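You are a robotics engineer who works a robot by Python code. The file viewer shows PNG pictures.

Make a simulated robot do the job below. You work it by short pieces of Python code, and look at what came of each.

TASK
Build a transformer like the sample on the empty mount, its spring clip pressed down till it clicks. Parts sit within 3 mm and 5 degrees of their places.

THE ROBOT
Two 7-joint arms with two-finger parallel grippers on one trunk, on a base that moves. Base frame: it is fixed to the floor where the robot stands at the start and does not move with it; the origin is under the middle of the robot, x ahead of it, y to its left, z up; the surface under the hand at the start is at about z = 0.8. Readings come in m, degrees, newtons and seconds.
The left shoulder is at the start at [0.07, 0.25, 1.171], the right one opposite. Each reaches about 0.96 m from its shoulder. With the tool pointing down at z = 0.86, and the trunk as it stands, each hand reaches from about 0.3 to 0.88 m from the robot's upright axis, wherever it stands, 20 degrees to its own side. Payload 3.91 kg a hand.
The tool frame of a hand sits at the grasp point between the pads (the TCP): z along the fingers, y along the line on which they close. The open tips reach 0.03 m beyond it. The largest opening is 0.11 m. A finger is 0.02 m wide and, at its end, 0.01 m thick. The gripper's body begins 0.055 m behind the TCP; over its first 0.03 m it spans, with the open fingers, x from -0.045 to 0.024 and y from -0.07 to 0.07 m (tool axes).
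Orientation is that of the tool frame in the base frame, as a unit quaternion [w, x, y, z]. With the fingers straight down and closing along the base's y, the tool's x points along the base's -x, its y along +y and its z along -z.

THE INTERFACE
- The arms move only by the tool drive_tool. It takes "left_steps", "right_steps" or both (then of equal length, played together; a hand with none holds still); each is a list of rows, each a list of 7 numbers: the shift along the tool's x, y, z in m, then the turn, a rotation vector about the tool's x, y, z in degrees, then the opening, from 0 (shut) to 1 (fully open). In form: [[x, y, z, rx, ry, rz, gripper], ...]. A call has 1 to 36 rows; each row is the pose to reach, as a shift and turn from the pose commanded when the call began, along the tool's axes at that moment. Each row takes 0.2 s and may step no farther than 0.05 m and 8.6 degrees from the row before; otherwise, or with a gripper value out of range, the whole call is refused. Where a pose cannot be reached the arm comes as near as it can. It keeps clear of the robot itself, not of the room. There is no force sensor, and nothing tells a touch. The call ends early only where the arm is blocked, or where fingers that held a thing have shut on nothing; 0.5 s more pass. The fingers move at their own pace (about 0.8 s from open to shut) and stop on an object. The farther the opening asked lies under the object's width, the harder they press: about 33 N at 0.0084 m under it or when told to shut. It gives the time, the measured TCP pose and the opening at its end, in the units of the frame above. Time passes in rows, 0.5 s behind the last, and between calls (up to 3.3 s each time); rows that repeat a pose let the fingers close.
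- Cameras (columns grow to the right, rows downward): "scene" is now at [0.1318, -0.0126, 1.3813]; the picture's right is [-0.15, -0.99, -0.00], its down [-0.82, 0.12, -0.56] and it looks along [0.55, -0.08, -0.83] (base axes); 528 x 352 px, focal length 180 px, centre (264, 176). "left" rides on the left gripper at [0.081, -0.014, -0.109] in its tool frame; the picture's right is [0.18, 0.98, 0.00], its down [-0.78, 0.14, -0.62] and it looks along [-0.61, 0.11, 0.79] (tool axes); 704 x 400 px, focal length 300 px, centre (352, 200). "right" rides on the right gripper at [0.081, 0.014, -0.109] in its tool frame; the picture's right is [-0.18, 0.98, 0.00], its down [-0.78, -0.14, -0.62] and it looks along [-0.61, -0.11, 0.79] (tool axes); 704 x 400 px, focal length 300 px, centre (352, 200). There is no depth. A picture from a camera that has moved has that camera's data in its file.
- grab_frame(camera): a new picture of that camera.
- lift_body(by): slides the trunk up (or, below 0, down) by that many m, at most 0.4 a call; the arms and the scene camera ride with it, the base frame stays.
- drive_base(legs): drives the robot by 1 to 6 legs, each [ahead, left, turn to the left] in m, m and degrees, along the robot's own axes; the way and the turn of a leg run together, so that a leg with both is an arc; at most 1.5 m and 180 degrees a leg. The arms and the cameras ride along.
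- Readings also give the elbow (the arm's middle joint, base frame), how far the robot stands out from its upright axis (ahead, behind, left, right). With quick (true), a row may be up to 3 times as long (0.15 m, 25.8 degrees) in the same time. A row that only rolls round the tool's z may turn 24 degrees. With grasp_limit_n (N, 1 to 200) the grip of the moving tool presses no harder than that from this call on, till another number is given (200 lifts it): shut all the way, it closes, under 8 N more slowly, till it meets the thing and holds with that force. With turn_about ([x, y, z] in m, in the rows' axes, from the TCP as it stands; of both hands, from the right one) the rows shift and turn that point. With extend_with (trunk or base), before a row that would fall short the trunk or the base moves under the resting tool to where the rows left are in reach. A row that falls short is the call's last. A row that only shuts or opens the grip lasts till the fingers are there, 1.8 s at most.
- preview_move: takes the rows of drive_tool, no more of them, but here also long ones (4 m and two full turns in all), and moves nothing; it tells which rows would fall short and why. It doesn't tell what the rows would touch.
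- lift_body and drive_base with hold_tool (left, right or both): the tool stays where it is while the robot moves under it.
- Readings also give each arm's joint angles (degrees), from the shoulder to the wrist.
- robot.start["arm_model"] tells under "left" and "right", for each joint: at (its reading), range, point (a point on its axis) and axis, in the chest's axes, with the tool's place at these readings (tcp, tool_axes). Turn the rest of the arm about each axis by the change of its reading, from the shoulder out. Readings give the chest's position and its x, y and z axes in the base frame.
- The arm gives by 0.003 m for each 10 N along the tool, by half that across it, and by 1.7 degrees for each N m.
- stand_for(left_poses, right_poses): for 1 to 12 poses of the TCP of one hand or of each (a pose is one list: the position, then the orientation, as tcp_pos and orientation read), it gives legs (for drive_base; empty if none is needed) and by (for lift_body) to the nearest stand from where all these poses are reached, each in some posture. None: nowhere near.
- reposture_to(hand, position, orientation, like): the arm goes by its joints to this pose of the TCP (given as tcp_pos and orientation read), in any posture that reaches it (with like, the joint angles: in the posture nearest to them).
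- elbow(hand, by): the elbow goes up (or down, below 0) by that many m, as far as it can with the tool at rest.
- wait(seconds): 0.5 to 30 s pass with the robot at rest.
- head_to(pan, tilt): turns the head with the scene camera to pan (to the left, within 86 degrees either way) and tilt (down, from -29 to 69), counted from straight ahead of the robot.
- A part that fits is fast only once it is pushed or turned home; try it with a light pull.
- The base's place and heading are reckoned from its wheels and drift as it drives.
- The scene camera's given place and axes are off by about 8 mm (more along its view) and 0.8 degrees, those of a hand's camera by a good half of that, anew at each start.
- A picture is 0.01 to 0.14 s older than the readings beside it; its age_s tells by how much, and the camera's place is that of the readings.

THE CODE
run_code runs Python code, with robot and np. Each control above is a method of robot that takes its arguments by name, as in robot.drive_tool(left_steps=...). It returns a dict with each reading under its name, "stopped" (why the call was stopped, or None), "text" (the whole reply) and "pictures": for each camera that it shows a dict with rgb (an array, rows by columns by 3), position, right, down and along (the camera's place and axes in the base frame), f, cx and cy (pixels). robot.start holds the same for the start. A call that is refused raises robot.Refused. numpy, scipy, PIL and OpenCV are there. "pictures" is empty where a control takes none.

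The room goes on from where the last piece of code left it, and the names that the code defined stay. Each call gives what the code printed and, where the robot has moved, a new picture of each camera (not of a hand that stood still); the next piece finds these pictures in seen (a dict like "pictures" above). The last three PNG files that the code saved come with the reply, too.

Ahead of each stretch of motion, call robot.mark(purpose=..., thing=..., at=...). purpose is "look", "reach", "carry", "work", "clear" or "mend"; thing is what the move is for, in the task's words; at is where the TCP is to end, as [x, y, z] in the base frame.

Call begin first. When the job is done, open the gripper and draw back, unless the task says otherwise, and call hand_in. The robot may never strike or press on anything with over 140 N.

Request:
begin()

```text
The code runs in /workdir/runs/start0.
time_s: 0.0
left_tcp_pos: [0.6209, 0.1044, 1.1273]
left_orientation: [-0.001, 0.0, 1.0, 0.001]
left_gripper_width: 0.1101
left_joint angles: [87.2, 23.4, -63.3, 87.3, 85.7, -115.3, 62.4]
left_elbow: [0.4457, 0.3924, 1.1621]
right_tcp_pos: [0.445, -0.3328, 1.0626]
right_orientation: [-0.001, 0.0, 1.0, 0.0]
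right_gripper_width: 0.11
right_joint angles: [61.8, 63.8, -41.8, 125.6, -87.1, 115.1, -122.7]
right_elbow: [0.242, -0.6015, 1.0926]
trunk travel left (down, up): [-0.606, 0.334]
robot x, y, heading: [0.0014, -0.0034, -0.3]
stands out: [0.676, 0.29, 0.476, 0.689]
chest position: [0.004, -0.0014, 1.1705]
chest axes: [[1.0, 0.0, -0.0039], [0.0, 1.0, 0.001], [0.0039, -0.001, 1.0]]
head pan, tilt: [-8.4, 55.7]
at 0 s; pictures: scene, right, left
```

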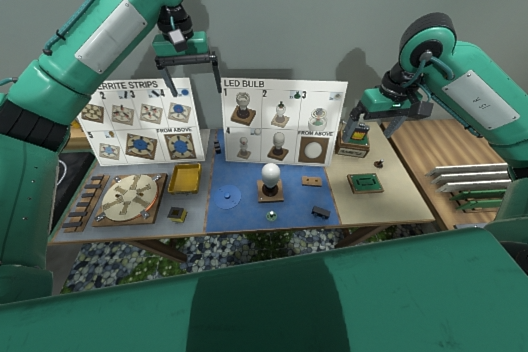

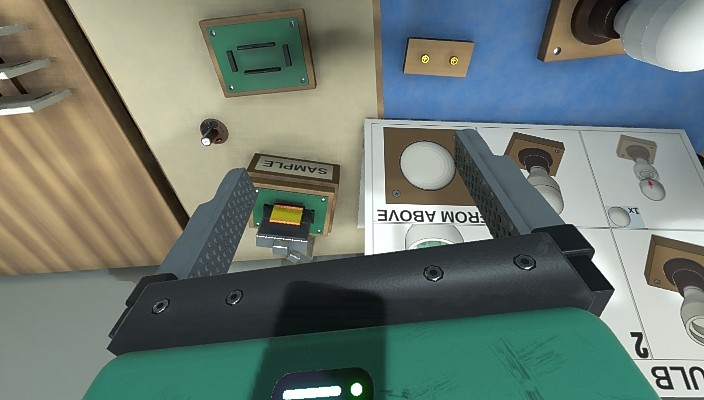

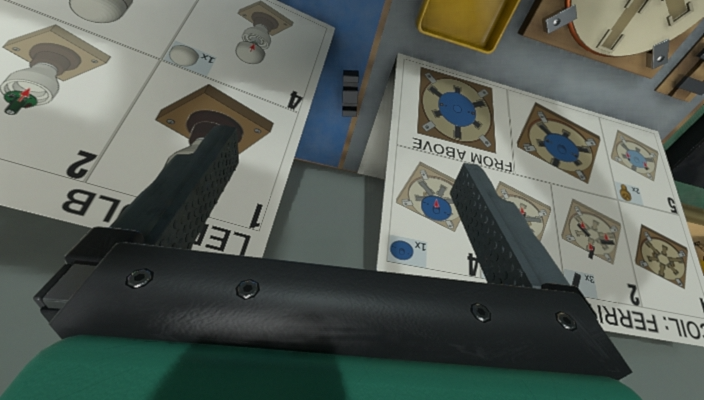

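```python
from PIL import Image
import cv2, json
st = robot.start
print(st.keys())
for k,v in st.items():
    if k not in ('pictures',): print(k, v if k!='text' else '')
def up(pic, name, box=None, s=3):
    im = Image.fromarray(pic['rgb'])
    if box: im = im.crop(box)
    im = im.resize((int(im.width*s), int(im.height*s)), Image.LANCZOS)
    im.save(name)
P0 = st['pictures']
for c in P0: print(c, {k:v for k,v in P0[c].items() if k!='rgb'})
up(P0['scene'],'a.png',(30,60,528,280),3.5)
up(P0['scene'],'b.png',(150,110,420,250),6)
up(P0['right'],'c.png',(150,0,500,290),4)
```

```text
dict_keys(['stopped', 'text', 'time_s', 'left_tcp_pos', 'left_orientation', 'left_gripper_width', 'left_joint angles', 'left_elbow', 'right_tcp_pos', 'right_orientation', 'right_gripper_width', 'right_joint angles', 'right_elbow', 'trunk travel left (down, up)', 'robot x, y, heading', 'stands out', 'chest position', 'chest axes', 'head pan, tilt', 'pictures', 'arm_model'])
stopped None
text 
time_s 0.0
left_tcp_pos [0.6209, 0.1044, 1.1273]
left_orientation [-0.001, 0.0, 1.0, 0.001]
left_gripper_width 0.1101
left_joint angles [87.2, 23.4, -63.3, 87.3, 85.7, -115.3, 62.4]
left_elbow [0.4457, 0.3924, 1.1621]
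right_tcp_pos [0.445, -0.3328, 1.0626]
right_orientation [-0.001, 0.0, 1.0, 0.0]
right_gripper_width 0.11
right_joint angles [61.8, 63.8, -41.8, 125.6, -87.1, 115.1, -122.7]
right_elbow [0.242, -0.6015, 1.0926]
trunk travel left (down, up) [-0.606, 0.334]
robot x, y, heading [0.0014, -0.0034, -0.3]
stands out [0.676, 0.29, 0.476, 0.689]
chest position [0.004, -0.0014, 1.1705]
chest axes [[1.0, 0.0, -0.0039], [0.0, 1.0, 0.001], [0.0039, -0.001, 1.0]]
head pan, tilt [-8.4, 55.7]
arm_model {'left': {'at': [87.18, 23.42, -63.31, 87.35, 85.7, -115.31, 62.37], 'range': [[-66.0, 170.0], [-23.0, 147.0], [-147.0, 147.0], [2.0, 144.0], [-164.0, 164.0], [-115.0, 115.0], [-172.0, 172.0]], 'point': [[0.0655, 0.1755, 0.0004], [0.0655, 0.2511, 0.0003], [0.1755, 0.2988, -0.0047], [0.4396, 0.3938, -0.0078], [0.507, 0.3077, 0.042], [0.612, 0.1064, 0.1504], [0.6124, 0.1064, 0.0954]], 'axis': [[0.0, -1.0, 0.001], [0.0454, 0.001, 0.999], [-0.9166, -0.3975, 0.0421], [0.1378, -0.413, -0.9002], [-0.4173, 0.8001, -0.4309], [-0.8854, -0.4648, -0.0056], [-0.0067, 0.0007, 1.0]], 'slides': [False, False, False, False, False, False, False], 'tcp': [0.6133, 0.1063, -0.0396], 'tool_axes': [[-1.0, -0.0011, -0.0067], [-0.001, 1.0, -0.0007], [0.0067, -0.0007, -1.0]]}, 'right': {'at': [61.77, 63.81, -41.8, 125.64, -87.1, 115.1, -122.73], 'range': [[-66.0, 170.0], [-23.0, 147.0], [-147.0, 147.0], [2.0, 144.0], [-164.0, 164.0], [-115.0, 115.0], [-172.0, 172.0]], 'point': [[0.0655, -0.1733, 0.0008], [0.0655, -0.2489, 0.0008], [0.1122, -0.3566, -0.0239], [0.2389, -0.602, -0.0742], [0.3131, -0.5229, -0.0226], [0.4355, -0.3311, 0.0847], [0.4359, -0.3311, 0.0297]], 'axis': [[0.0, -1.0, 0.001], [-0.4696, -0.0009, -0.8829], [0.3896, -0.8976, -0.2064], [-0.2777, -0.3281, 0.9029], [0.4866, 0.7624, 0.4267], [-0.8413,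 0.5405, -0.0063], [0.0068, -0.0011, -1.0]], 'slides': [False, False, False, False, False, False, False], 'tcp': [0.4368, -0.3313, -0.1053], 'tool_axes': [[-1.0, -0.0002, -0.0068], [-0.0002, 1.0, -0.0011], [0.0068, -0.0011, -1.0]]}}
scene {'position': array([ 0.1318, -0.0126,  1.3813]), 'right': array([-1.454e-01, -9.894e-01, -4.000e-04]), 'down': array([-0.8198,  0.1207, -0.5598]), 'along': array([ 0.5539, -0.0811, -0.8287]), 'f': 180.4, 'cx': 264.0, 'cy': 176.0, 'age_s': 0.024}
right {'position': array([ 0.3641, -0.3181,  1.1697]), 'right': array([1.776e-01, 9.841e-01, 6.000e-04]), 'down': array([ 0.7769, -0.1406,  0.6138]), 'along': array([ 0.604 , -0.1086, -0.7895]), 'f': 300.4, 'cx': 352.0, 'cy': 200.0, 'age_s': 0.037}
left {'position': array([0.5407, 0.0898, 1.2362]), 'right': array([-0.1796,  0.9837,  0.0015]), 'down': array([0.7757, 0.1406, 0.6153]), 'along': array([ 0.605 ,  0.1117, -0.7883]), 'f': 300.4, 'cx': 352.0, 'cy': 200.0, 'age_s': 0.05}
at 0 s; pictures: a.png, b.png, c.png
```

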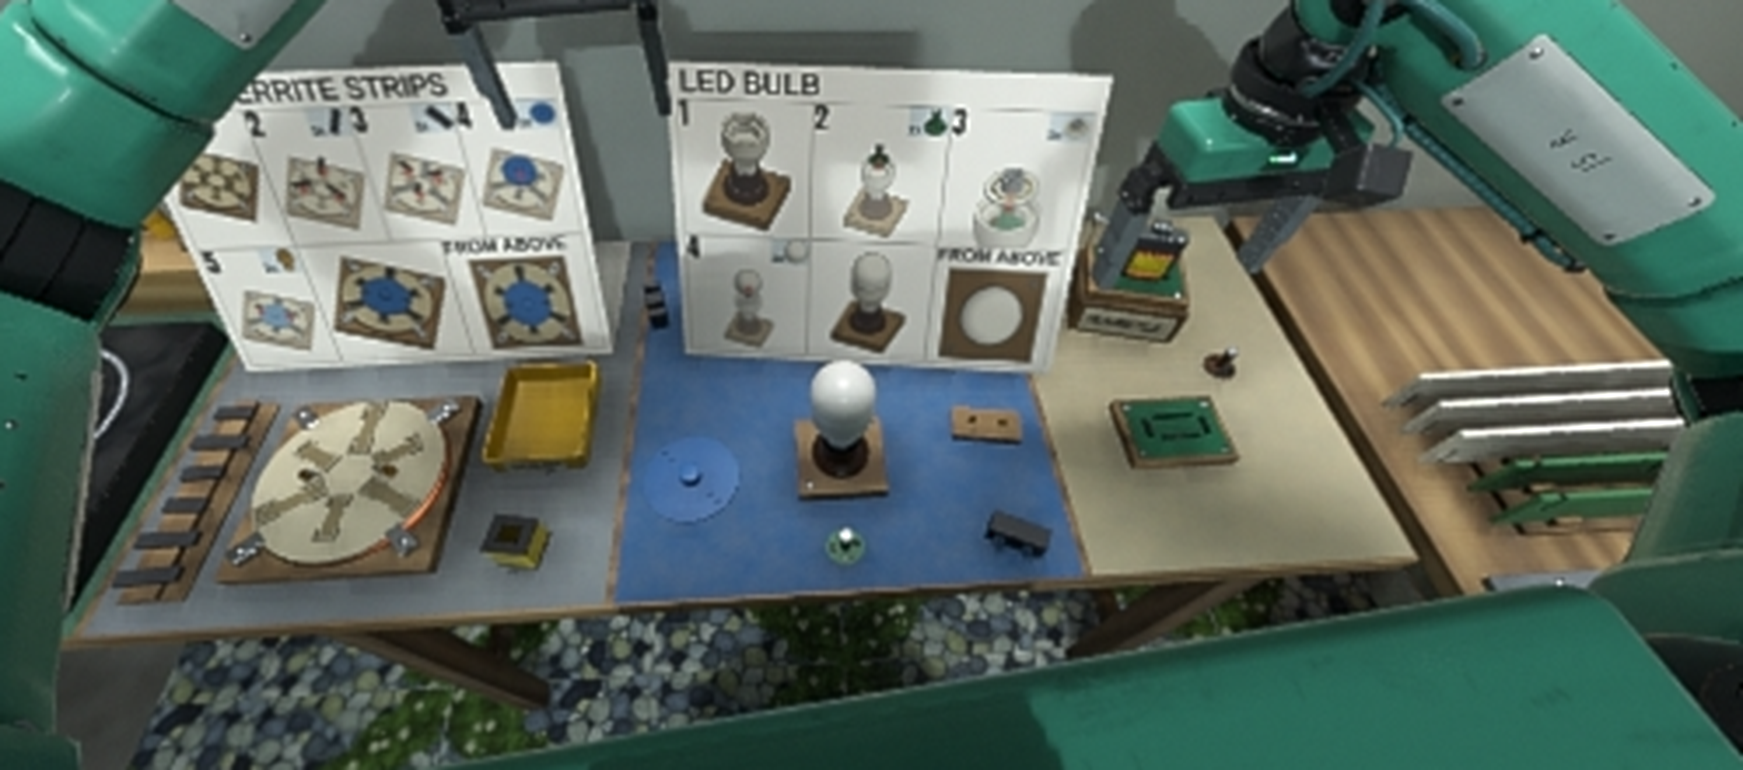

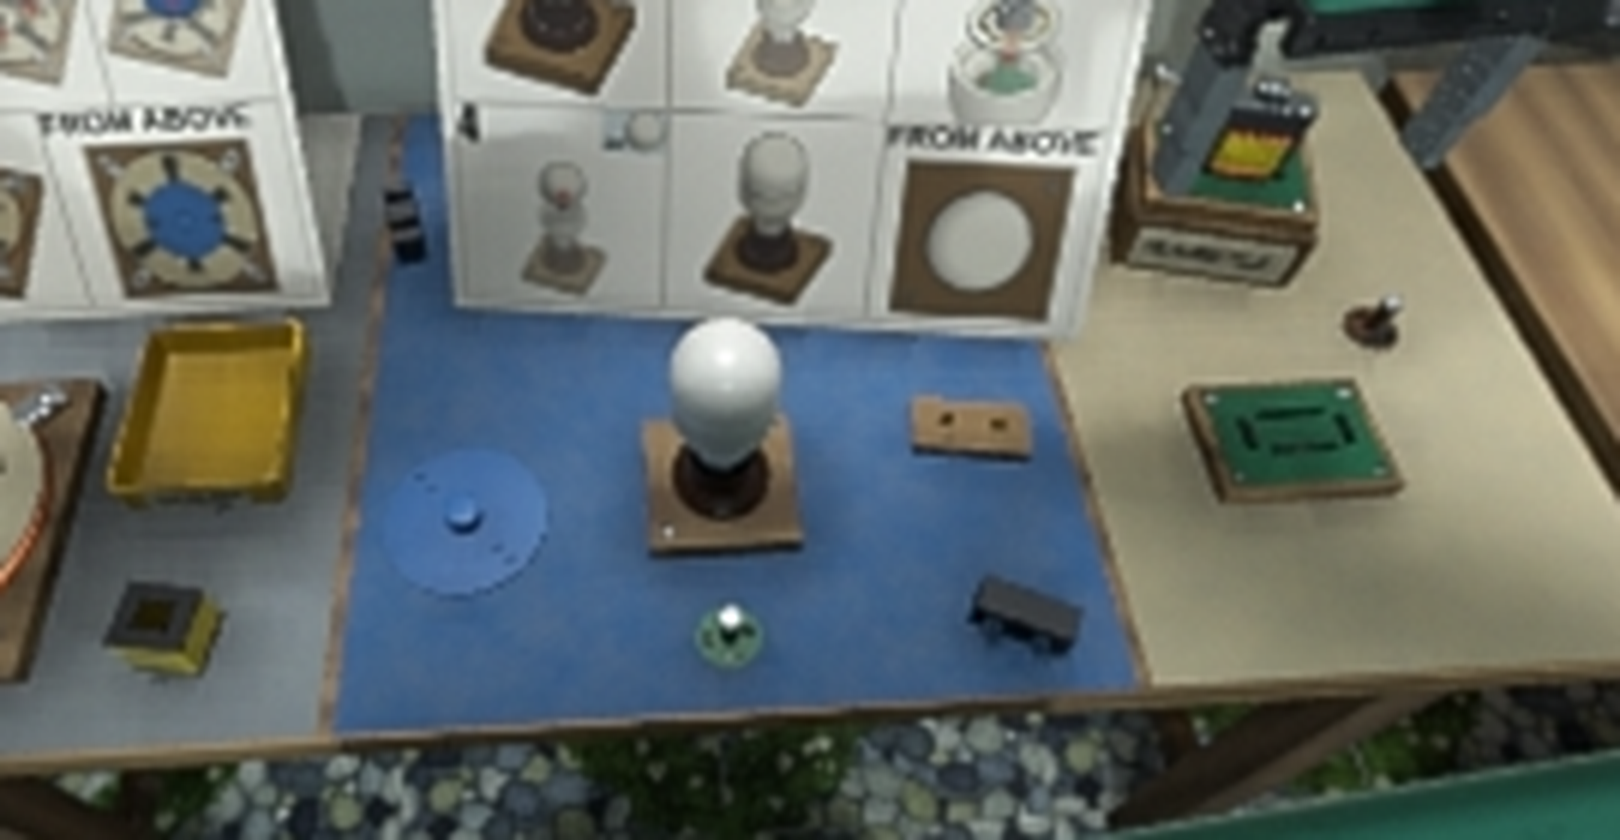

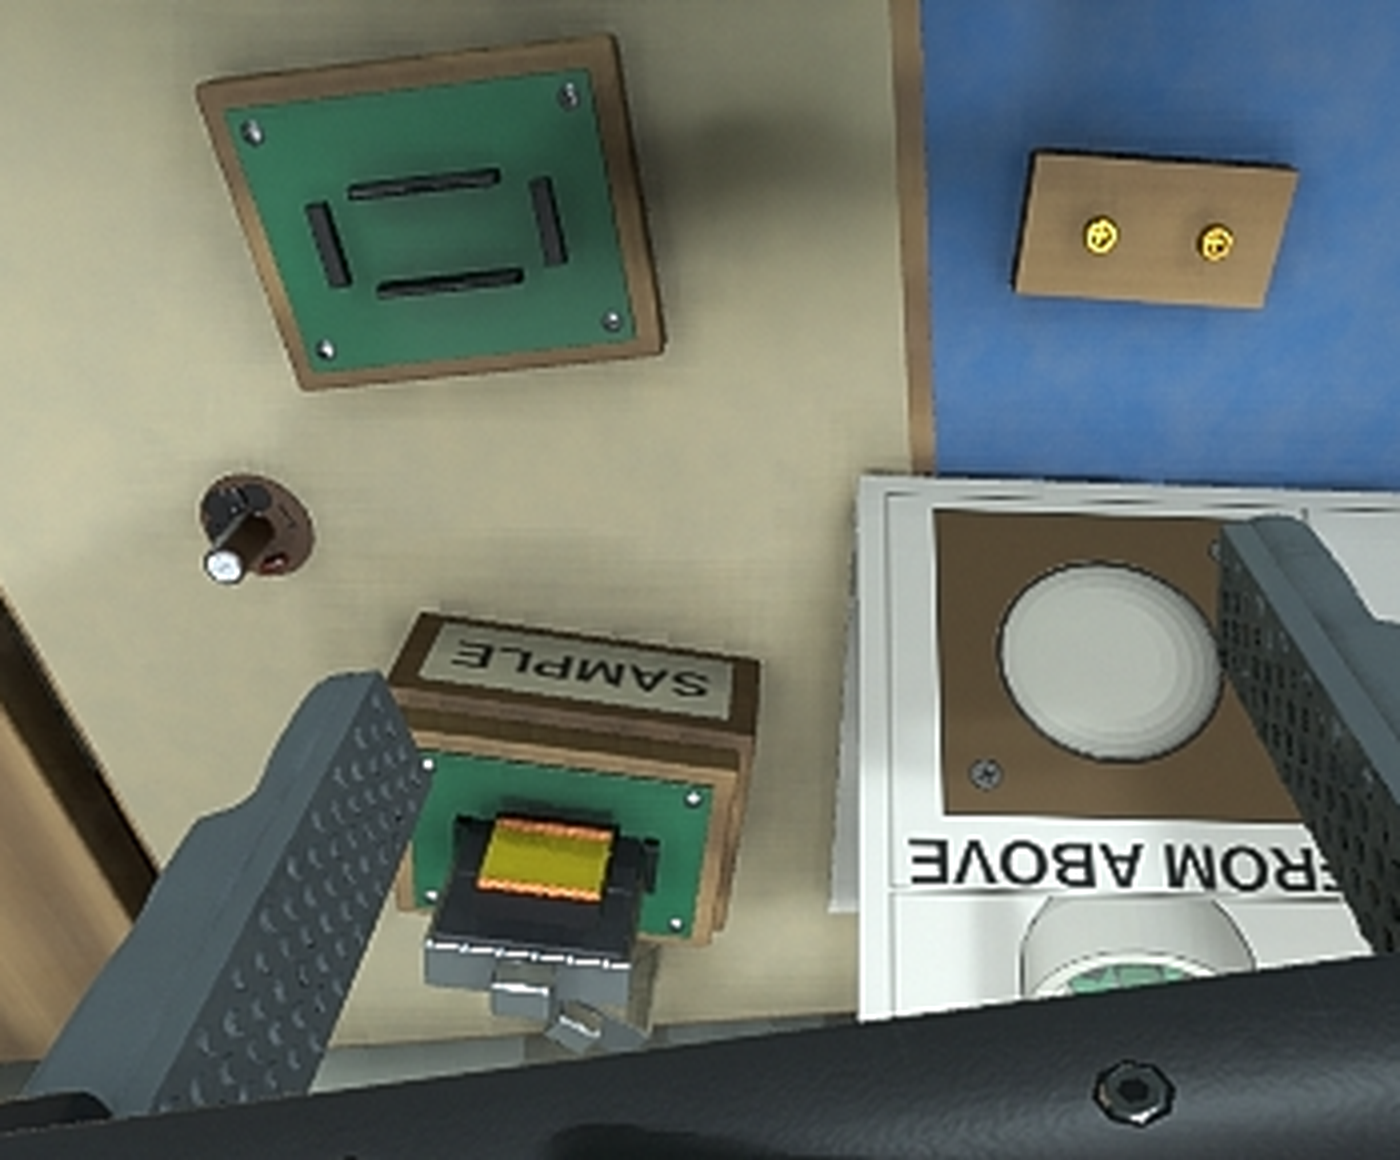

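```python
def ray(p,u,v):
    d = p['along'] + (u-p['cx'])/p['f']*p['right'] + (v-p['cy'])/p['f']*p['down']
    return np.array(p['position']), d/np.linalg.norm(d)
def onz(p,u,v,z):
    o,d = ray(p,u,v); return o + d*(z-o[2])/d[2]
def proj(p,X):
    X=np.asarray(X,float)-p['position']
    z=X@p['along']
    return np.stack([p['cx']+p['f']*(X@p['right'])/z, p['cy']+p['f']*(X@p['down'])/z],-1)
def tri(obs):
    A=np.zeros((3,3));b=np.zeros(3)
    for p,u,v in obs:
        o,d=ray(p,u,v);M=np.eye(3)-np.outer(d,d);A+=M;b+=M@o
    X=np.linalg.solve(A,b)
    return X,[np.round(proj(p,X)-[u,v],1) for p,u,v in obs]
from PIL import ImageDraw
def zoom(pic,box,s=10,grid=10,gamma=1.0,flip=False):
    a=pic['rgb'].astype(float)/255
    a=(a**gamma*255).clip(0,255).astype(np.uint8)
    im=Image.fromarray(a).crop(box)
    im=im.resize((int(im.width*s),int(im.height*s)),Image.BICUBIC)
    d=ImageDraw.Draw(im)
    if grid:
        for x in range((box[0]//grid+1)*grid,box[2],grid):
            d.line([((x-box[0])*s,0),((x-box[0])*s,8)],fill=(255,0,0));d.text(((x-box[0])*s+2,8),str(x),fill=(255,0,0))
        for y in range((box[1]//grid+1)*grid,box[3],grid):
            d.line([(0,(y-box[1])*s),(8,(y-box[1])*s)],fill=(255,0,0));d.text((10,(y-box[1])*s-5),str(y),fill=(255,0,0))
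    return im
def avg(cam,n=6):
    fs=[robot.grab_frame(camera=cam)['pictures'][cam] for _ in range(n)]
    p=dict(fs[-1]); p['rgb']=np.mean([f['rgb'].astype(float) for f in fs],0).round().astype(np.uint8)
    return p
def side(ims,name):
    W=sum(i.width for i in ims);H=max(i.height for i in ims)
    o=Image.new('RGB',(W,H));x=0
    for i in ims:o.paste(i,(x,0));x+=i.width
    o.save(name)
np.set_printoptions(precision=4,suppress=True)
S0=avg('scene');R0=avg('right');L0=avg('left')
print(np.abs(S0['rgb'].astype(int)-P0['scene']['rgb']).mean())
zoom(R0,(235,175,345,275),11,gamma=0.7).save('a.png')
zoom(L0,(310,55,390,135),11,gamma=0.6).save('b.png')
side([zoom(S0,(160,195,200,235),14,gamma=0.7),zoom(S0,(300,195,340,235),14,gamma=0.7),zoom(S0,(335,105,385,160),12,gamma=0.7)],'c.png')
for n,(u,v) in dict(E1=(218,150),bob=(177,216),E2=(320,215),mount=(365,182),sample=(353,157),bulb=(270,191)).items():
    print(n,onz(S0,u,v,0.8))
print(tri([(S0,218,147),(L0,350,94)]))
print(tri([(S0,351.8,176.5),(R0,303,80)]))
print(tri([(S0,380,188.2),(R0,213,33)]))
print(tri([(S0,366.3,144.3),(R0,257,191)]))
```

```text
0.6283090134297521
E1 [0.683  0.1069 0.8   ]
bob [0.4017 0.2454 0.8   ]
E2 [ 0.3347 -0.2342  0.8   ]
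mount [ 0.4372 -0.4454  0.8   ]
sample [ 0.561 -0.452  0.8  ]
bulb [ 0.4512 -0.0817  0.8   ]
(array([0.6794, 0.1077, 0.8204]), [array([-1.2,  0.4]), array([-3.7,  0.2])])
(array([ 0.4523, -0.3883,  0.8269]), [array([0.1, 0.1]), array([0.4, 0.4])])
(array([ 0.391 , -0.4657,  0.827 ]), [array([-0.2, -0. ]), array([-0.5, -0.3])])
(array([ 0.5513, -0.4657,  0.8824]), [array([0.1, 0.2]), array([0.3, 0.5])])
at 0 s; pictures: a.png, b.png, c.png
```

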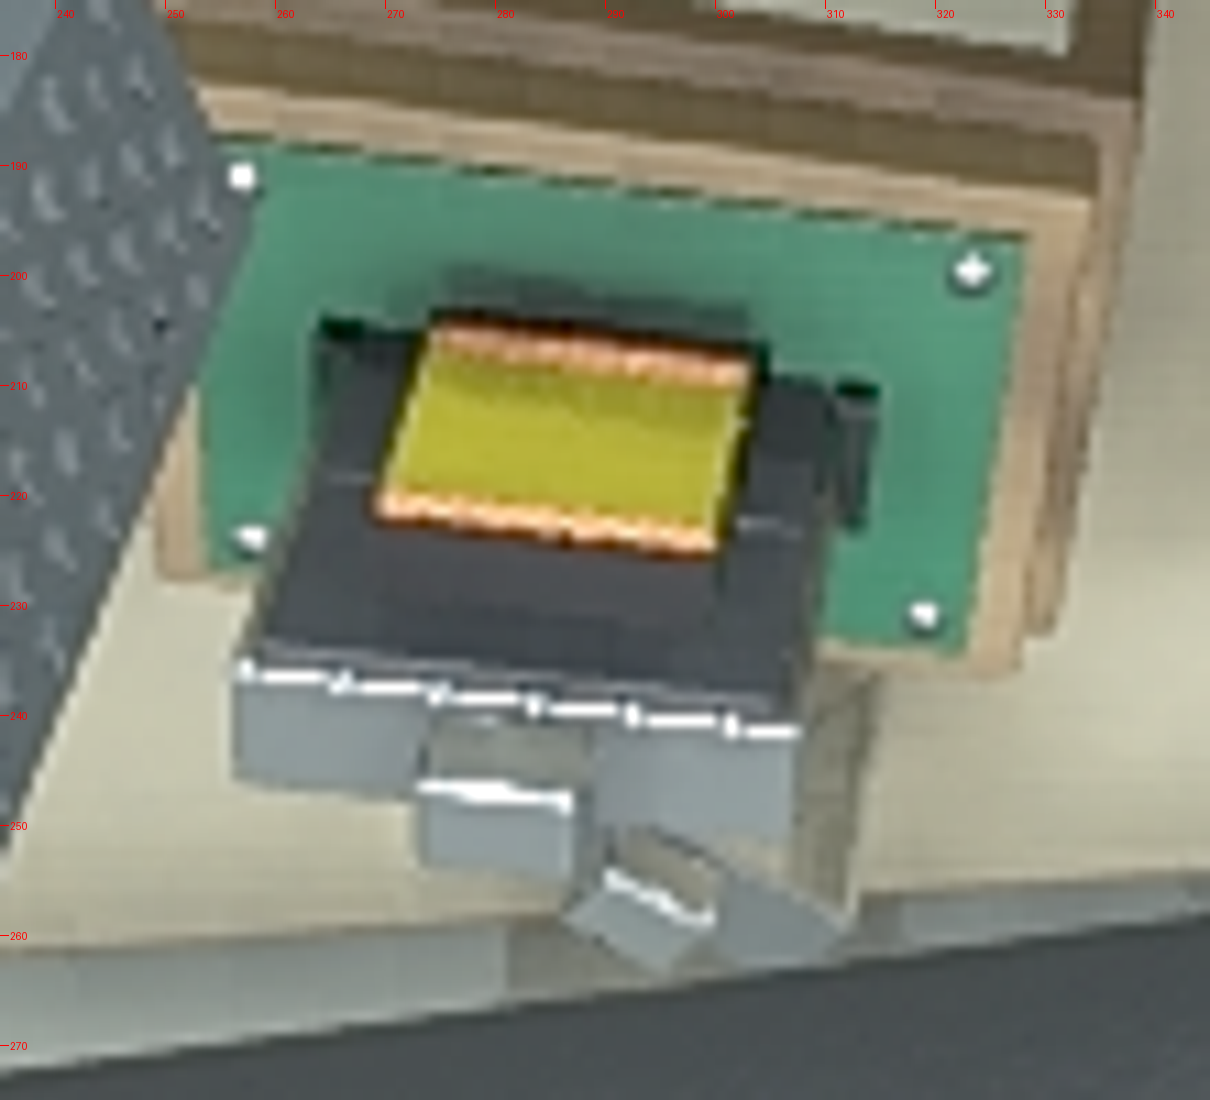

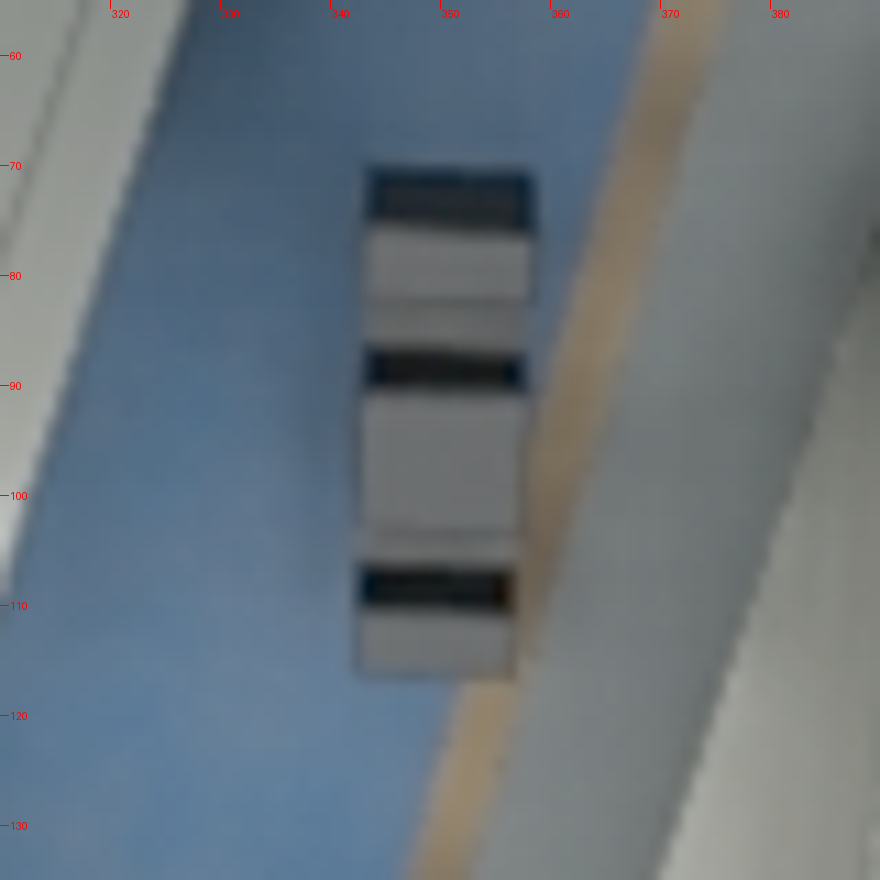

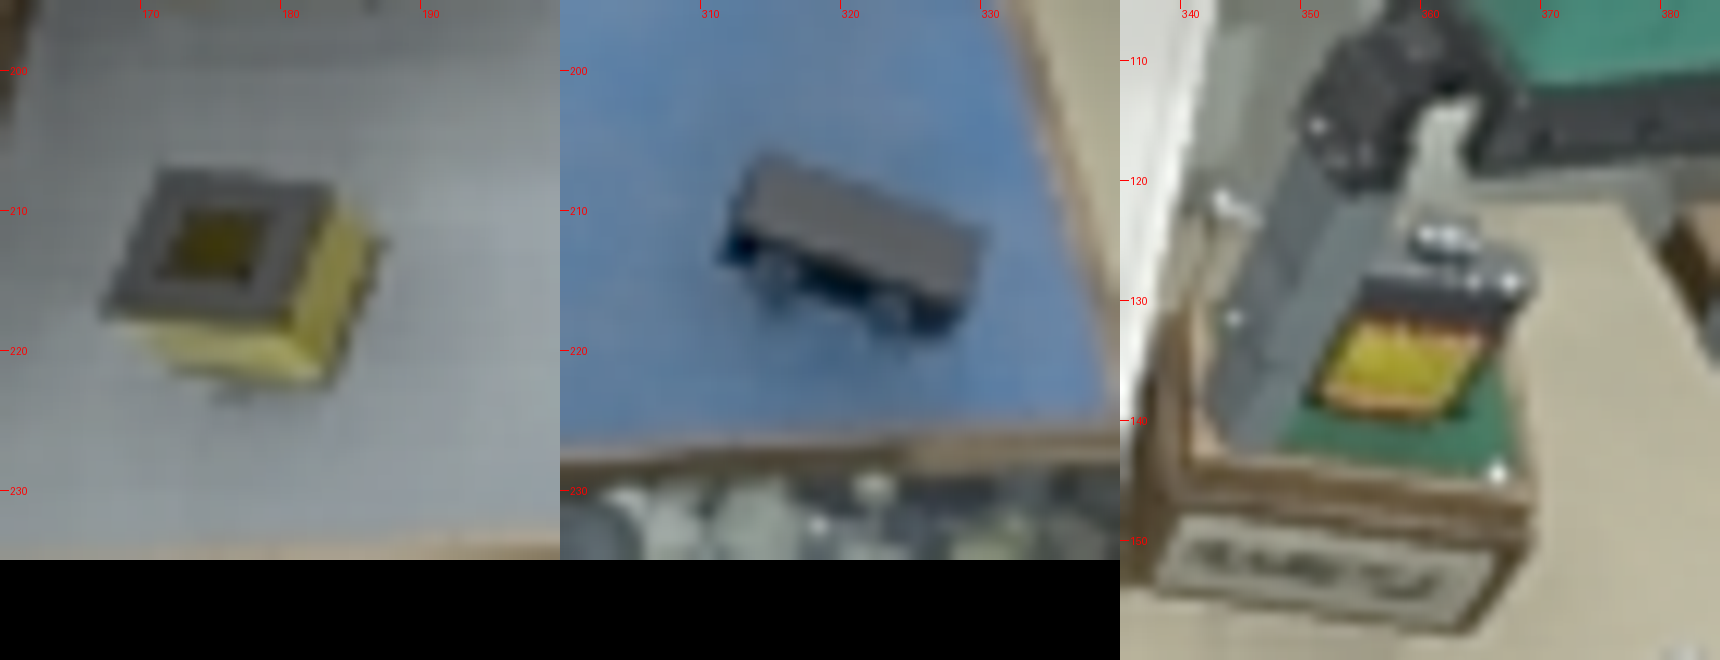

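```python
zoom(L0,(200,0,500,290),4,grid=20,gamma=0.7).save('a.png')
zoom(S0,(170,65,270,175),11,gamma=0.9).save('b.png')
zoom(S0,(290,65,440,230),7,gamma=0.9).save('c.png')
```

```text
at 0 s; pictures: a.png, b.png, c.png
```

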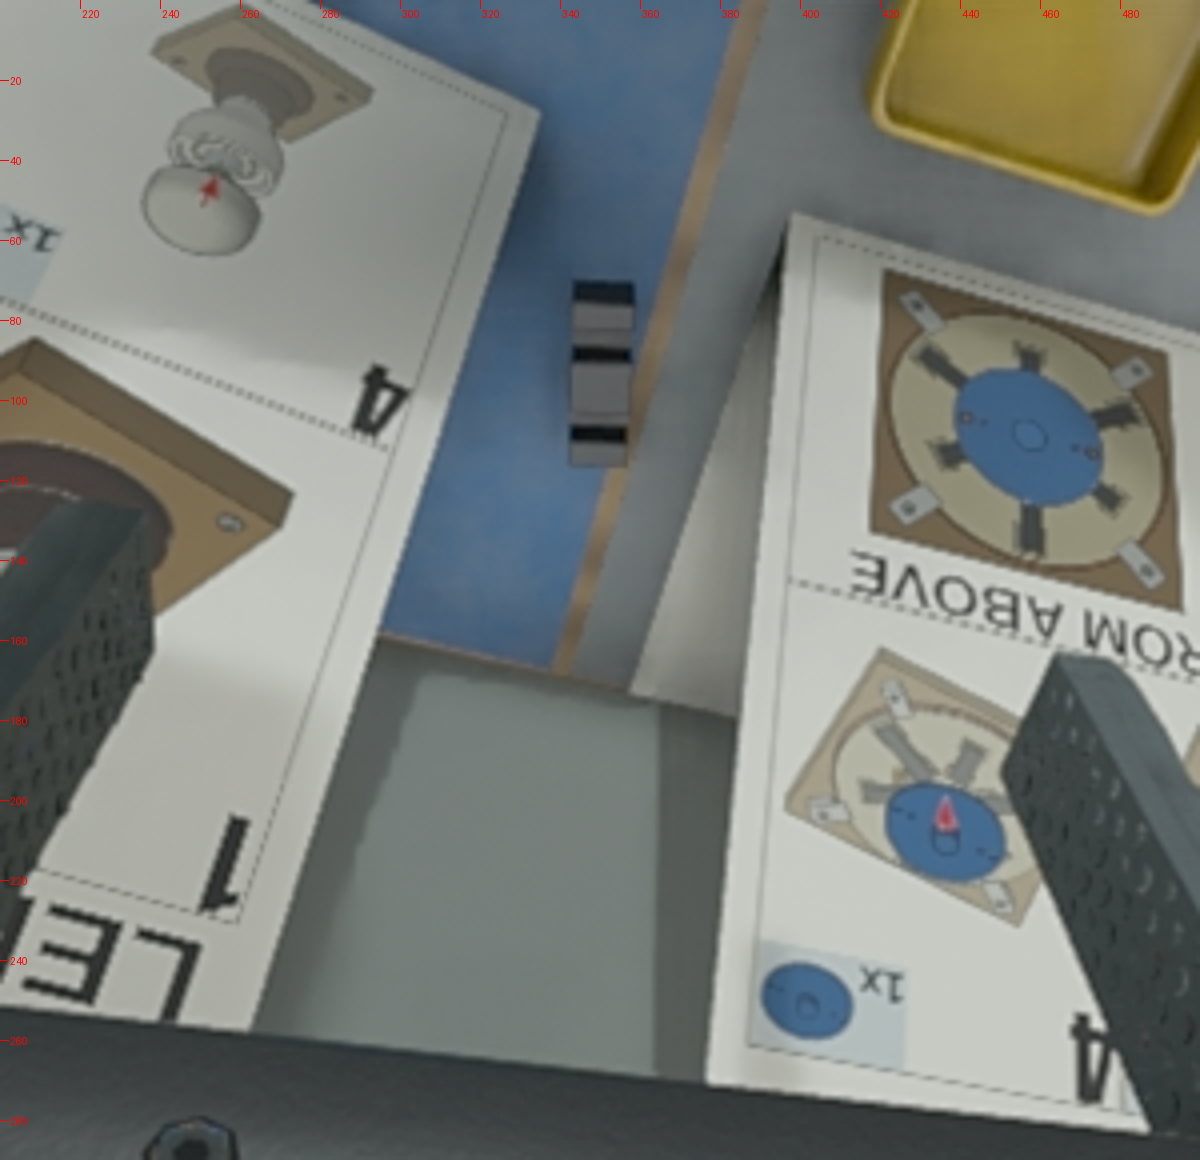

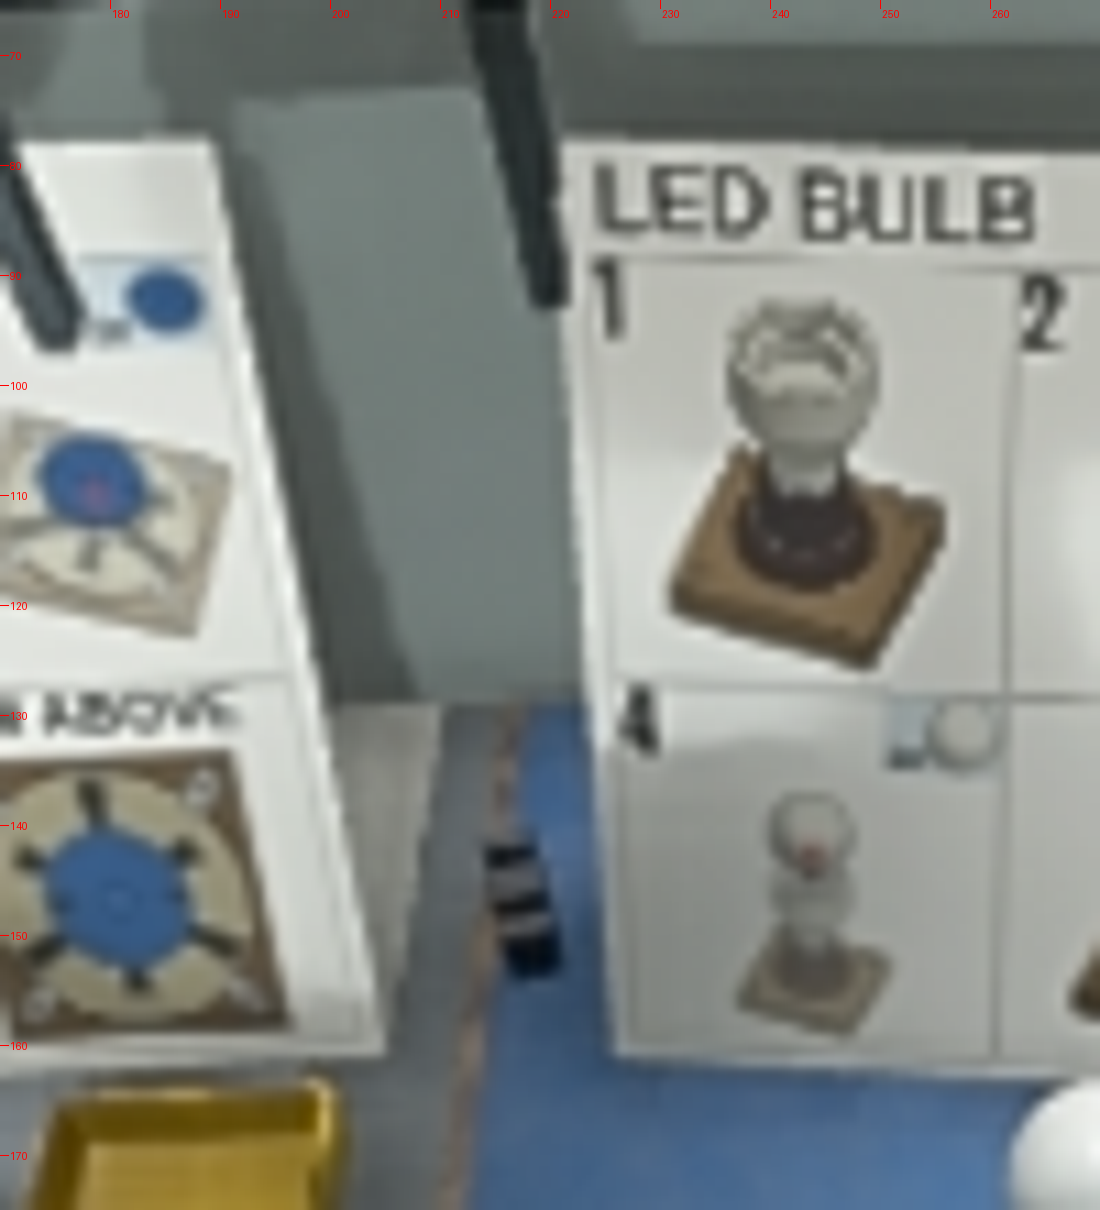

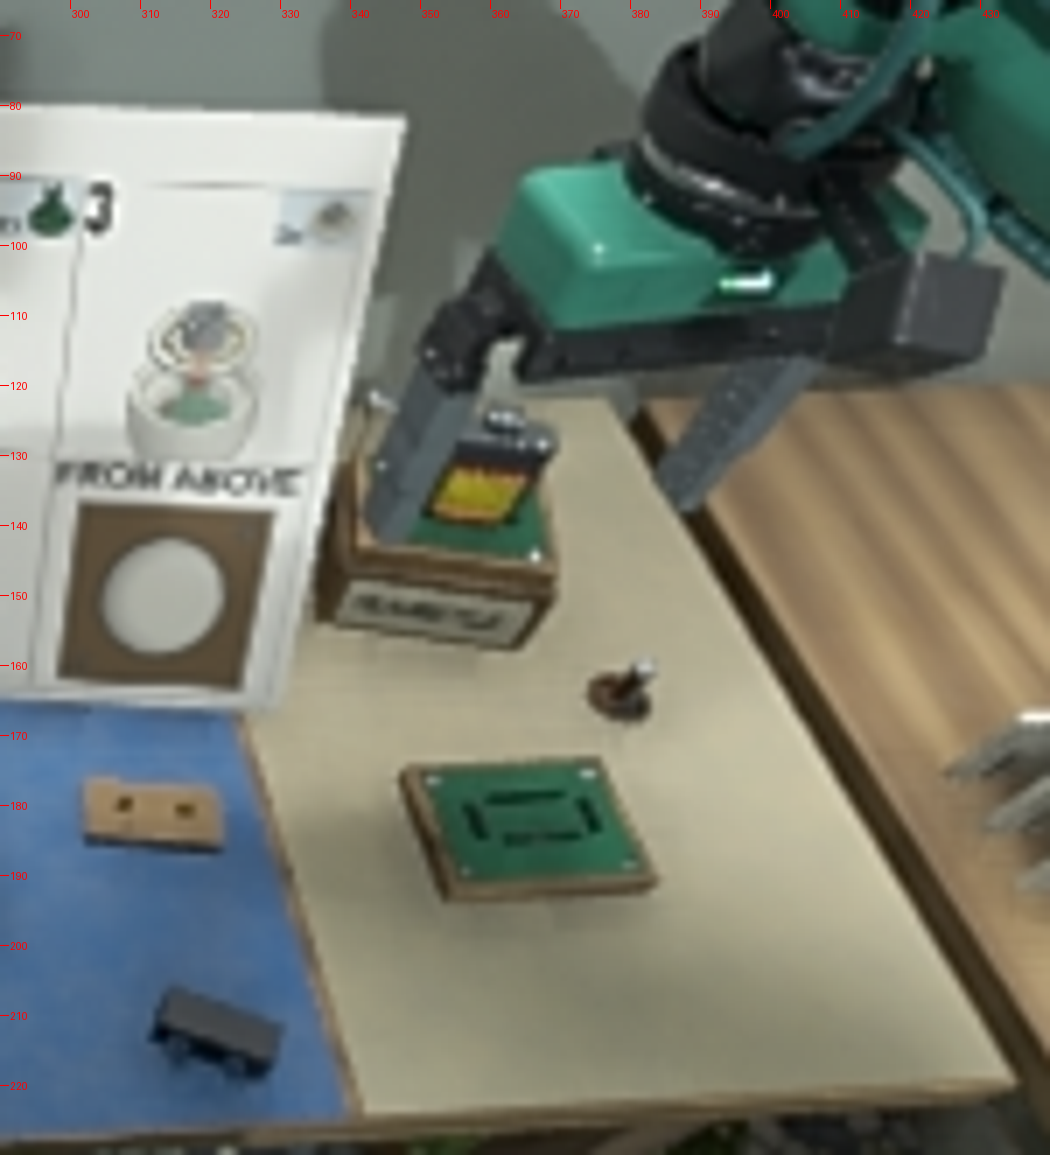

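```python
T=lambda n,*o: print(n,*tri(list(o)))
T('LED BL',(S0,225.7,161),(L0,335,28))
T('Fer BR',(S0,205,161),(L0,398.5,53.3))
T('LED innerTL',(S0,224,88.3),(L0,259.5,230.5))
T('Fer innerTR',(S0,188.5,88.3),(L0,387,261.3))
T('LED midL',(S0,225.7,127.3),(L0,296.5,112))
T('Fer midR',(S0,196.3,126.7),(L0,397.3,145))
T('Fer foot back',(S0,210,129),(L0,357.5,173))
T('strip back',(S0,216.7,129),(L0,340.5,168))
T('LED BR',(S0,329.8,166.3),(R0,365,119.5))
T('brown BR',(S0,324.7,163.4),(R0,383.8,127.5))
T('brown TR',(S0,329,138),(R0,386.5,203.5))
T('sample BRbottom',(S0,364.3,157.6),(R0,255,153))
T('sample BLbottom',(S0,337.7,154.3),(R0,340,165))
T('sample knob',(S0,362,124.3),(R0,280,250.5))
T('clip knob',(S0,345,122.3),(R0,293,259))
T('E1 near leg top',(S0,218,148.8),(L0,350.7,79))
T('E1 mid leg top',(S0,217,145),(L0,350.2,97))
T('E1 far leg top',(S0,216,141.3),(L0,349.5,113.5))
T('E1 near bottom',(S0,218.7,153.8),(L0,351,70.3))
T('screw1',(S0,307.7,179.8),(R0,425.3,59))
T('screw2',(S0,316.5,180.7),(R0,454,61))
T('bulb top',(S0,271,171),(R0,672,25))
```

```text
LED BL [0.605  0.0772 0.8132] [array([-0.8,  0.3]), array([-2.9,  0.2])]
Fer BR [0.6186 0.1612 0.8126] [array([-1.2,  0.2]), array([-3.6, -0.2])]
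LED innerTL [0.7517 0.0385 1.03  ] [array([-0.2,  0.3]), array([-1.2,  0.8])]
Fer innerTR [0.7696 0.1642 1.0316] [array([-1.3, -0. ]), array([-4. , -0.7])]
LED midL [0.6727 0.0531 0.9261] [array([-0.3,  0.2]), array([-1. ,  0.2])]
Fer midR [0.6899 0.1648 0.9287] [array([-1.4,  0.1]), array([-4.3, -0.5])]
Fer foot back [0.8114 0.1453 0.8084] [array([-0.8,  0.2]), array([-2.3,  0.1])]
strip back [0.8083 0.1152 0.8066] [array([-0.9,  0.3]), array([-2.6,  0.3])]
LED BR [ 0.5132 -0.328   0.8201] [array([0.2, 0.3]), array([0.6, 0.9])]
brown BR [ 0.5223 -0.3071  0.8311] [array([0.1, 0.2]), array([0.4, 0.7])]
brown TR [ 0.5735 -0.3169  0.9135] [array([0.1, 0.4]), array([0.4, 1.3])]
sample BRbottom [ 0.5281 -0.4725  0.8302] [array([0.2, 0.2]), array([0.7, 0.6])]
sample BLbottom [ 0.5573 -0.3693  0.8378] [array([-0.2, -0.4]), array([-0.7, -1.3])]
sample knob [ 0.5953 -0.4403  0.9426] [array([0. , 0.5]), array([0.2, 1.4])]
clip knob [ 0.7637 -0.4991  0.8047] [array([0. , 0.9]), array([0.3, 2.2])]
E1 near leg top [0.6555 0.1046 0.8346] [array([-1.2,  0.4]), array([-3.8,  0.2])]
E1 mid leg top [0.679  0.1086 0.8332] [array([-1.1,  0.3]), array([-3.4,  0.2])]
E1 far leg top [0.7019 0.1123 0.8325] [array([-0.9,  0.3]), array([-2.9,  0.2])]
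E1 near bottom [0.6511 0.1056 0.8096] [array([-0.8,  0.3]), array([-2.6,  0.1])]
screw1 [ 0.4747 -0.2418  0.7872] [array([1.9, 2.3]), array([5.5, 8. ])]
screw2 [ 0.4445 -0.2376  0.8585] [array([-1.3, -2.1]), array([-3.9, -8.1])]
bulb top [ 0.4481 -0.085   0.9159] [array([1.2, 2.6]), array([ 4.8, 11. ])]
at 0 s; pictures: none, as the robot has not moved
```

```python
from scipy.spatial.transform import Rotation as Rot, Slerp
def q2R(q): return Rot.from_quat([q[1],q[2],q[3],q[0]]).as_matrix()
def R2q(R):
    q=Rot.from_matrix(R).as_quat(); return [q[3],q[0],q[1],q[2]]
sc=[onz(R0,u,v,0.827) for u,v in [(213,33),(292.3,23.8),(303,80),(231.3,87.3)]]
print(np.array(sc), np.mean(sc,0))
d=(sc[1]-sc[0]+sc[2]-sc[3])/2; print(np.degrees(np.arctan2(d[1],d[0])), np.linalg.norm(d))
for u,v in [(343,76),(358.5,76.2),(356.7,116.7),(342.2,116.3)]: print(onz(L0,u,v,0.835))
T('block c1',(S0,302,176),(R0,466.2,77))
T('block c2',(S0,321,177.5),(R0,404,73.2))
T('block c3',(S0,321.8,185.7),(R0,409,38.5))
T('screw1',(S0,307.7,179.8),(R0,454,61))
T('screw2',(S0,316.5,180.7),(R0,425.3,59))
zoom(R0,(190,0,325,105),10).save('a.png')
def Rflip(yaw,tilt):
    # tool points along heading yaw, tilt from vertical, camera on top
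    y,t=np.radians(yaw),np.radians(tilt)
    h=np.array([np.cos(y),np.sin(y),0]);up=np.array([0,0,1.])
    z=h*np.sin(t)-up*np.cos(t); x=h*np.cos(t)+up*np.sin(t)
    return np.stack([x,np.cross(z,x),z],1)
def row(p0,R0_,p,R,g):
    return list(R0_.T@(np.array(p)-p0))+list(np.degrees(Rot.from_matrix(R0_.T@R).as_rotvec()))+[g]
pL=np.array(st['left_tcp_pos']);RL=q2R(st['left_orientation'])
r=robot.preview_move(left_steps=[row(pL,RL,[0.58,0.1,1.03],Rflip(95,10),0.5),row(pL,RL,[0.584,0.094,0.916],Rflip(9,45),0.4),row(pL,RL,[0.654,0.104,0.845],Rflip(9,45),0.4)])
print(r)
```

```text
[[ 0.3913 -0.4653  0.827 ]
 [ 0.3978 -0.3842  0.827 ]
 [ 0.4518 -0.3886  0.827 ]
 [ 0.4451 -0.4697  0.827 ]] [ 0.4215 -0.427   0.827 ]
85.39275878935908 0.08136042209811212
[0.6524 0.0991 0.835 ]
[0.6491 0.1187 0.835 ]
[0.7027 0.1267 0.835 ]
[0.7057 0.1067 0.835 ]
block c1 [ 0.4842 -0.2089  0.8204] [array([0.2, 0.4]), array([0.6, 1.2])]
block c2 [ 0.4675 -0.2771  0.8207] [array([0.2, 0.3]), array([0.6, 1. ])]
block c3 [ 0.434  -0.2694  0.819 ] [array([0.2, 0.2]), array([0.6, 0.9])]
screw1 [ 0.4633 -0.2239  0.8238] [array([0.2, 0.2]), array([0.4, 0.8])]
screw2 [ 0.4552 -0.2545  0.824 ] [array([0.1, 0.1]), array([0.2, 0.3])]
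{'stopped': None, 'text': 'every row is in reach', 'every row is in reach': '', 'pictures': {}}
at 0 s; pictures: scene, a.png
```

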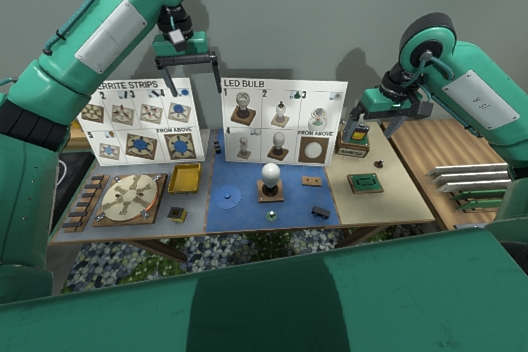

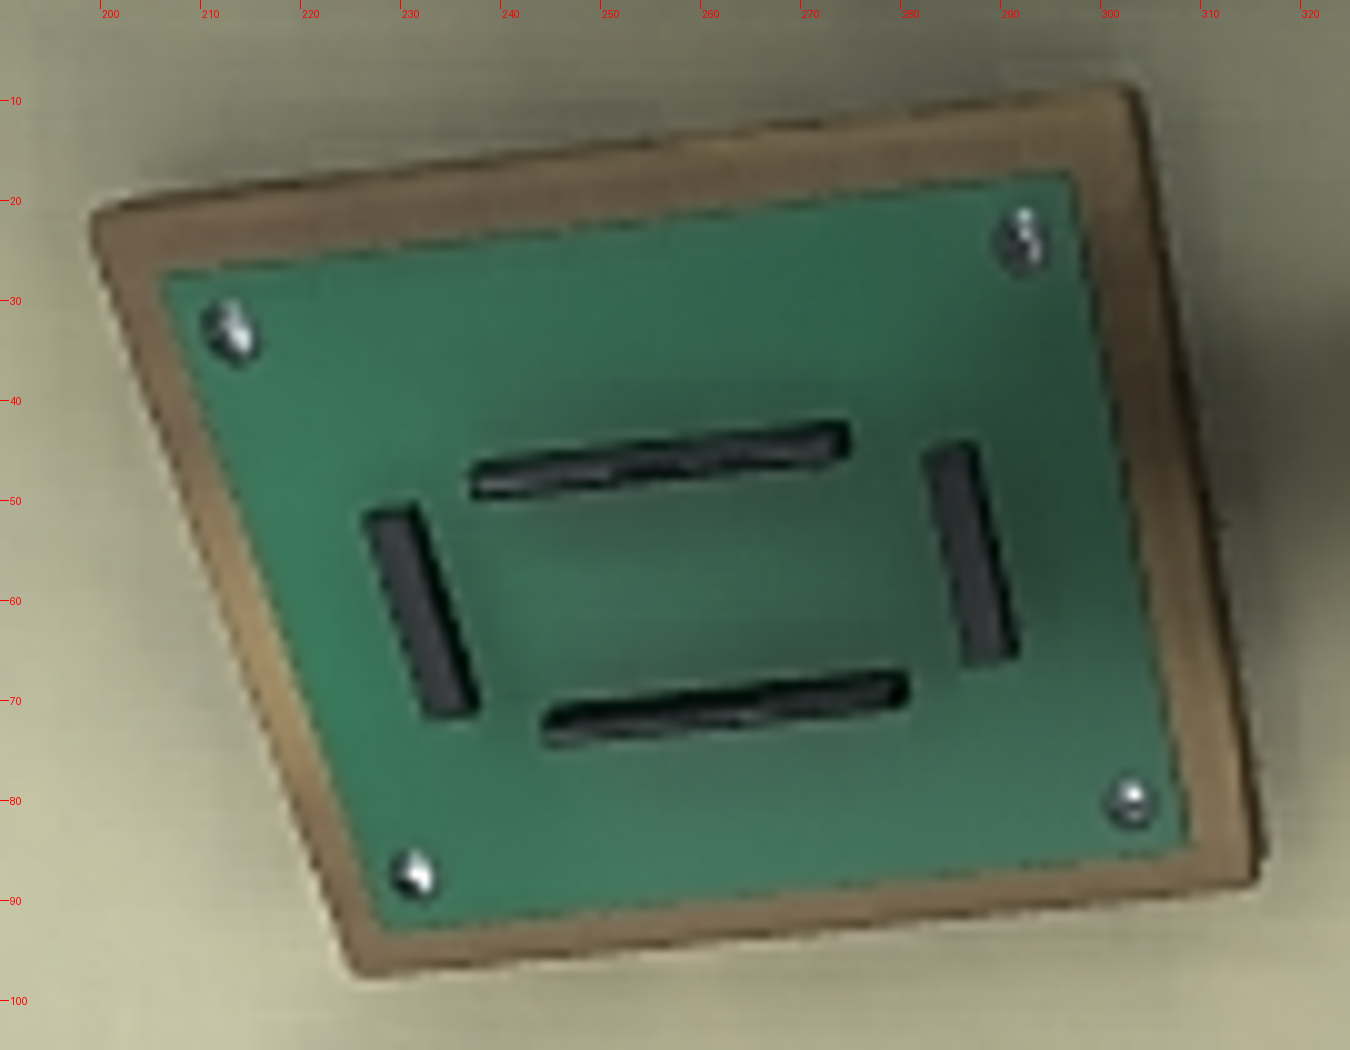

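```python
AM=st['arm_model']
def fk(hand,q,chest=None,axes=None):
    m=AM[hand]; R=np.eye(3);t=np.zeros(3);pts=[];ax=[]
    for i in range(7):
        p=np.array(m['point'][i]);a=np.array(m['axis'][i]);a=a/np.linalg.norm(a)
        pts.append(R@p+t);ax.append(R@a)
        Ri=Rot.from_rotvec(a*np.radians(q[i]-m['at'][i])).as_matrix()
        t=R@(p-Ri@p)+t;R=R@Ri
    tcp=R@np.array(m['tcp'])+t;Rt=R@np.array(m['tool_axes']).T
    C=np.array(st['chest axes'] if axes is None else axes).T;c=np.array(st['chest position'] if chest is None else chest)
    return C@tcp+c,C@Rt,np.array(pts)@C.T+c,np.array(ax)@C.T
def ik(hand,q,p,R,chest=None,it=40):
    q=np.array(q,float);rg=np.array(AM[hand]['range'])
    for _ in range(it):
        t,Rt,pts,ax=fk(hand,q,chest)
        e=np.r_[p-t,0.3*Rot.from_matrix(R@Rt.T).as_rotvec()]
        if np.linalg.norm(e)<1e-4:break
        J=np.r_[np.cross(ax,t-pts).T,0.3*ax.T]
        for k in range(2):
            dq=J.T@np.linalg.solve(J@J.T+1e-4*np.eye(6),e)
            bad=((q<=rg[:,0])&(dq<0))|((q>=rg[:,1])&(dq>0))
            J[:,bad]=0
        q=np.clip(q+np.degrees(dq),rg[:,0],rg[:,1])
    return q,np.linalg.norm(e)
def sim(hand,q,wps,chest=None):
    for p,R in wps:
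        p0,Ra,_,_=fk(hand,q,chest)
        s=Slerp([0,1],Rot.from_matrix([Ra,R]));em=0
        for a in np.linspace(0,1,20)[1:]:
            q,e=ik(hand,q,p0+(np.array(p)-p0)*a,s(a).as_matrix(),chest);em=max(em,e)
        _,_,pts,_=fk(hand,q,chest)
        print(np.round(q),'err %.4f'%em,'elbow',pts[3].round(3),'wrist',pts[5].round(3))
    return q
W=[([0.58,0.1,1.03],Rflip(95,10)),([0.584,0.094,0.916],Rflip(9,45)),([0.654,0.104,0.845],Rflip(9,45)),([0.55,0.09,1.0],Rflip(0,45)),([0.5,-0.1,1.06],Rflip(-45,45)),([0.423,-0.40,1.0],Rflip(-94.6,45)),([0.423,-0.40,0.86],Rflip(-94.6,45))]
sim('left',st['left_joint angles'],W)
print(robot.preview_move(left_steps=[row(pL,RL,p,R,0.4) for p,R in W])['text'])
print('right')
pR=np.array(st['right_tcp_pos']);RR=q2R(st['right_orientation'])
W2=[([0.5,-0.1,1.06],Rflip(95,10)),([0.55,0.09,1.0],Rflip(9,45)),([0.654,0.104,0.845],Rflip(9,45)),([0.55,0.09,1.0],Rflip(15,45)),([0.5,-0.1,1.06],Rflip(45,45)),([0.42,-0.45,1.0],Rflip(85.4,45)),([0.42,-0.45,0.86],Rflip(85.4,45))]
sim('right',st['right_joint angles'],W2)
# bulb
for z in (0.9,0.91,0.92,0.93): print(onz(S0,271,172.5,z))
print(onz(S0,270.2,190,0.825), onz(R0,600,5,0.83))
```

```text
[  83.   24.  -74.   96.   82. -113.  -16.] err 0.0000 elbow [0.439 0.398 1.132] wrist [0.583 0.067 1.217]
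[  86.   30. -105.  117.   34.  -86.  -75.] err 0.0000 elbow [0.425 0.431 1.142] wrist [0.451 0.073 1.05 ]
[  81.   27. -108.  102.   30.  -74.  -78.] err 0.0000 elbow [0.428 0.417 1.109] wrist [0.521 0.083 0.979]
[  95.   34. -101.  127.   43.  -85.  -82.] err 0.0000 elbow [0.412 0.456 1.195] wrist [0.416 0.09  1.134]
[  99.   19.  -95.  120.   55.  -61. -112.] err 0.0000 elbow [0.449 0.361 1.232] wrist [ 0.405 -0.005  1.194]
[ 111.  -20. -117.   78.  111.  -18. -172.] err 0.0704 elbow [0.418 0.095 1.294] wrist [ 0.458 -0.236  1.134]
[  89.  -20. -114.   73.   86.  -20. -172.] err 0.1393 elbow [0.438 0.094 1.157] wrist [ 0.447 -0.249  1.017]
left hand would fall short: row 5, 6, 7 (row 5: joint 3, 5, 7 at its end (1 is at the shoulder); short by 0.007 m and 10.0 degrees; the last pose is in reach with the trunk moved by 0.05 m; with extend_with the robot looks for a place from which the rows are in reach)
right
[ 71.  31. -55. 114. -92. 109. -18.] err 0.0000 elbow [ 0.406 -0.443  1.07 ] wrist [ 0.503 -0.133  1.247]
[  61.    5.  -69.  110. -160.  104.   69.] err 0.0000 elbow [ 0.423 -0.27   0.984] wrist [0.417 0.069 1.134]
[  58.    6.  -79.   85. -164.   77.   70.] err 0.0000 elbow [ 0.411 -0.271  0.963] wrist [0.521 0.083 0.979]
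[  65.    9.  -72.  112. -154.   98.   69.] err 0.0000 elbow [ 0.434 -0.294  1.01 ] wrist [0.42  0.055 1.134]
[  64.   47.  -56.  134. -119.   75.   34.] err 0.0000 elbow [ 0.331 -0.53   1.055] wrist [ 0.405 -0.195  1.194]
[ 43.  98. -54. 110. -42.  69. -85.] err 0.0000 elbow [ 0.052 -0.649  1.207] wrist [ 0.409 -0.584  1.134]
[ 36.  90. -63. 104. -45.  58. -97.] err 0.0001 elbow [ 0.086 -0.65   1.163] wrist [ 0.409 -0.584  0.994]
[ 0.4638 -0.0843  0.9   ]
[ 0.4569 -0.0828  0.91  ]
[ 0.45   -0.0813  0.92  ]
[ 0.4431 -0.0798  0.93  ]
[ 0.4413 -0.08    0.825 ] [ 0.4346 -0.0906  0.83  ]
at 0 s; pictures: scene
```

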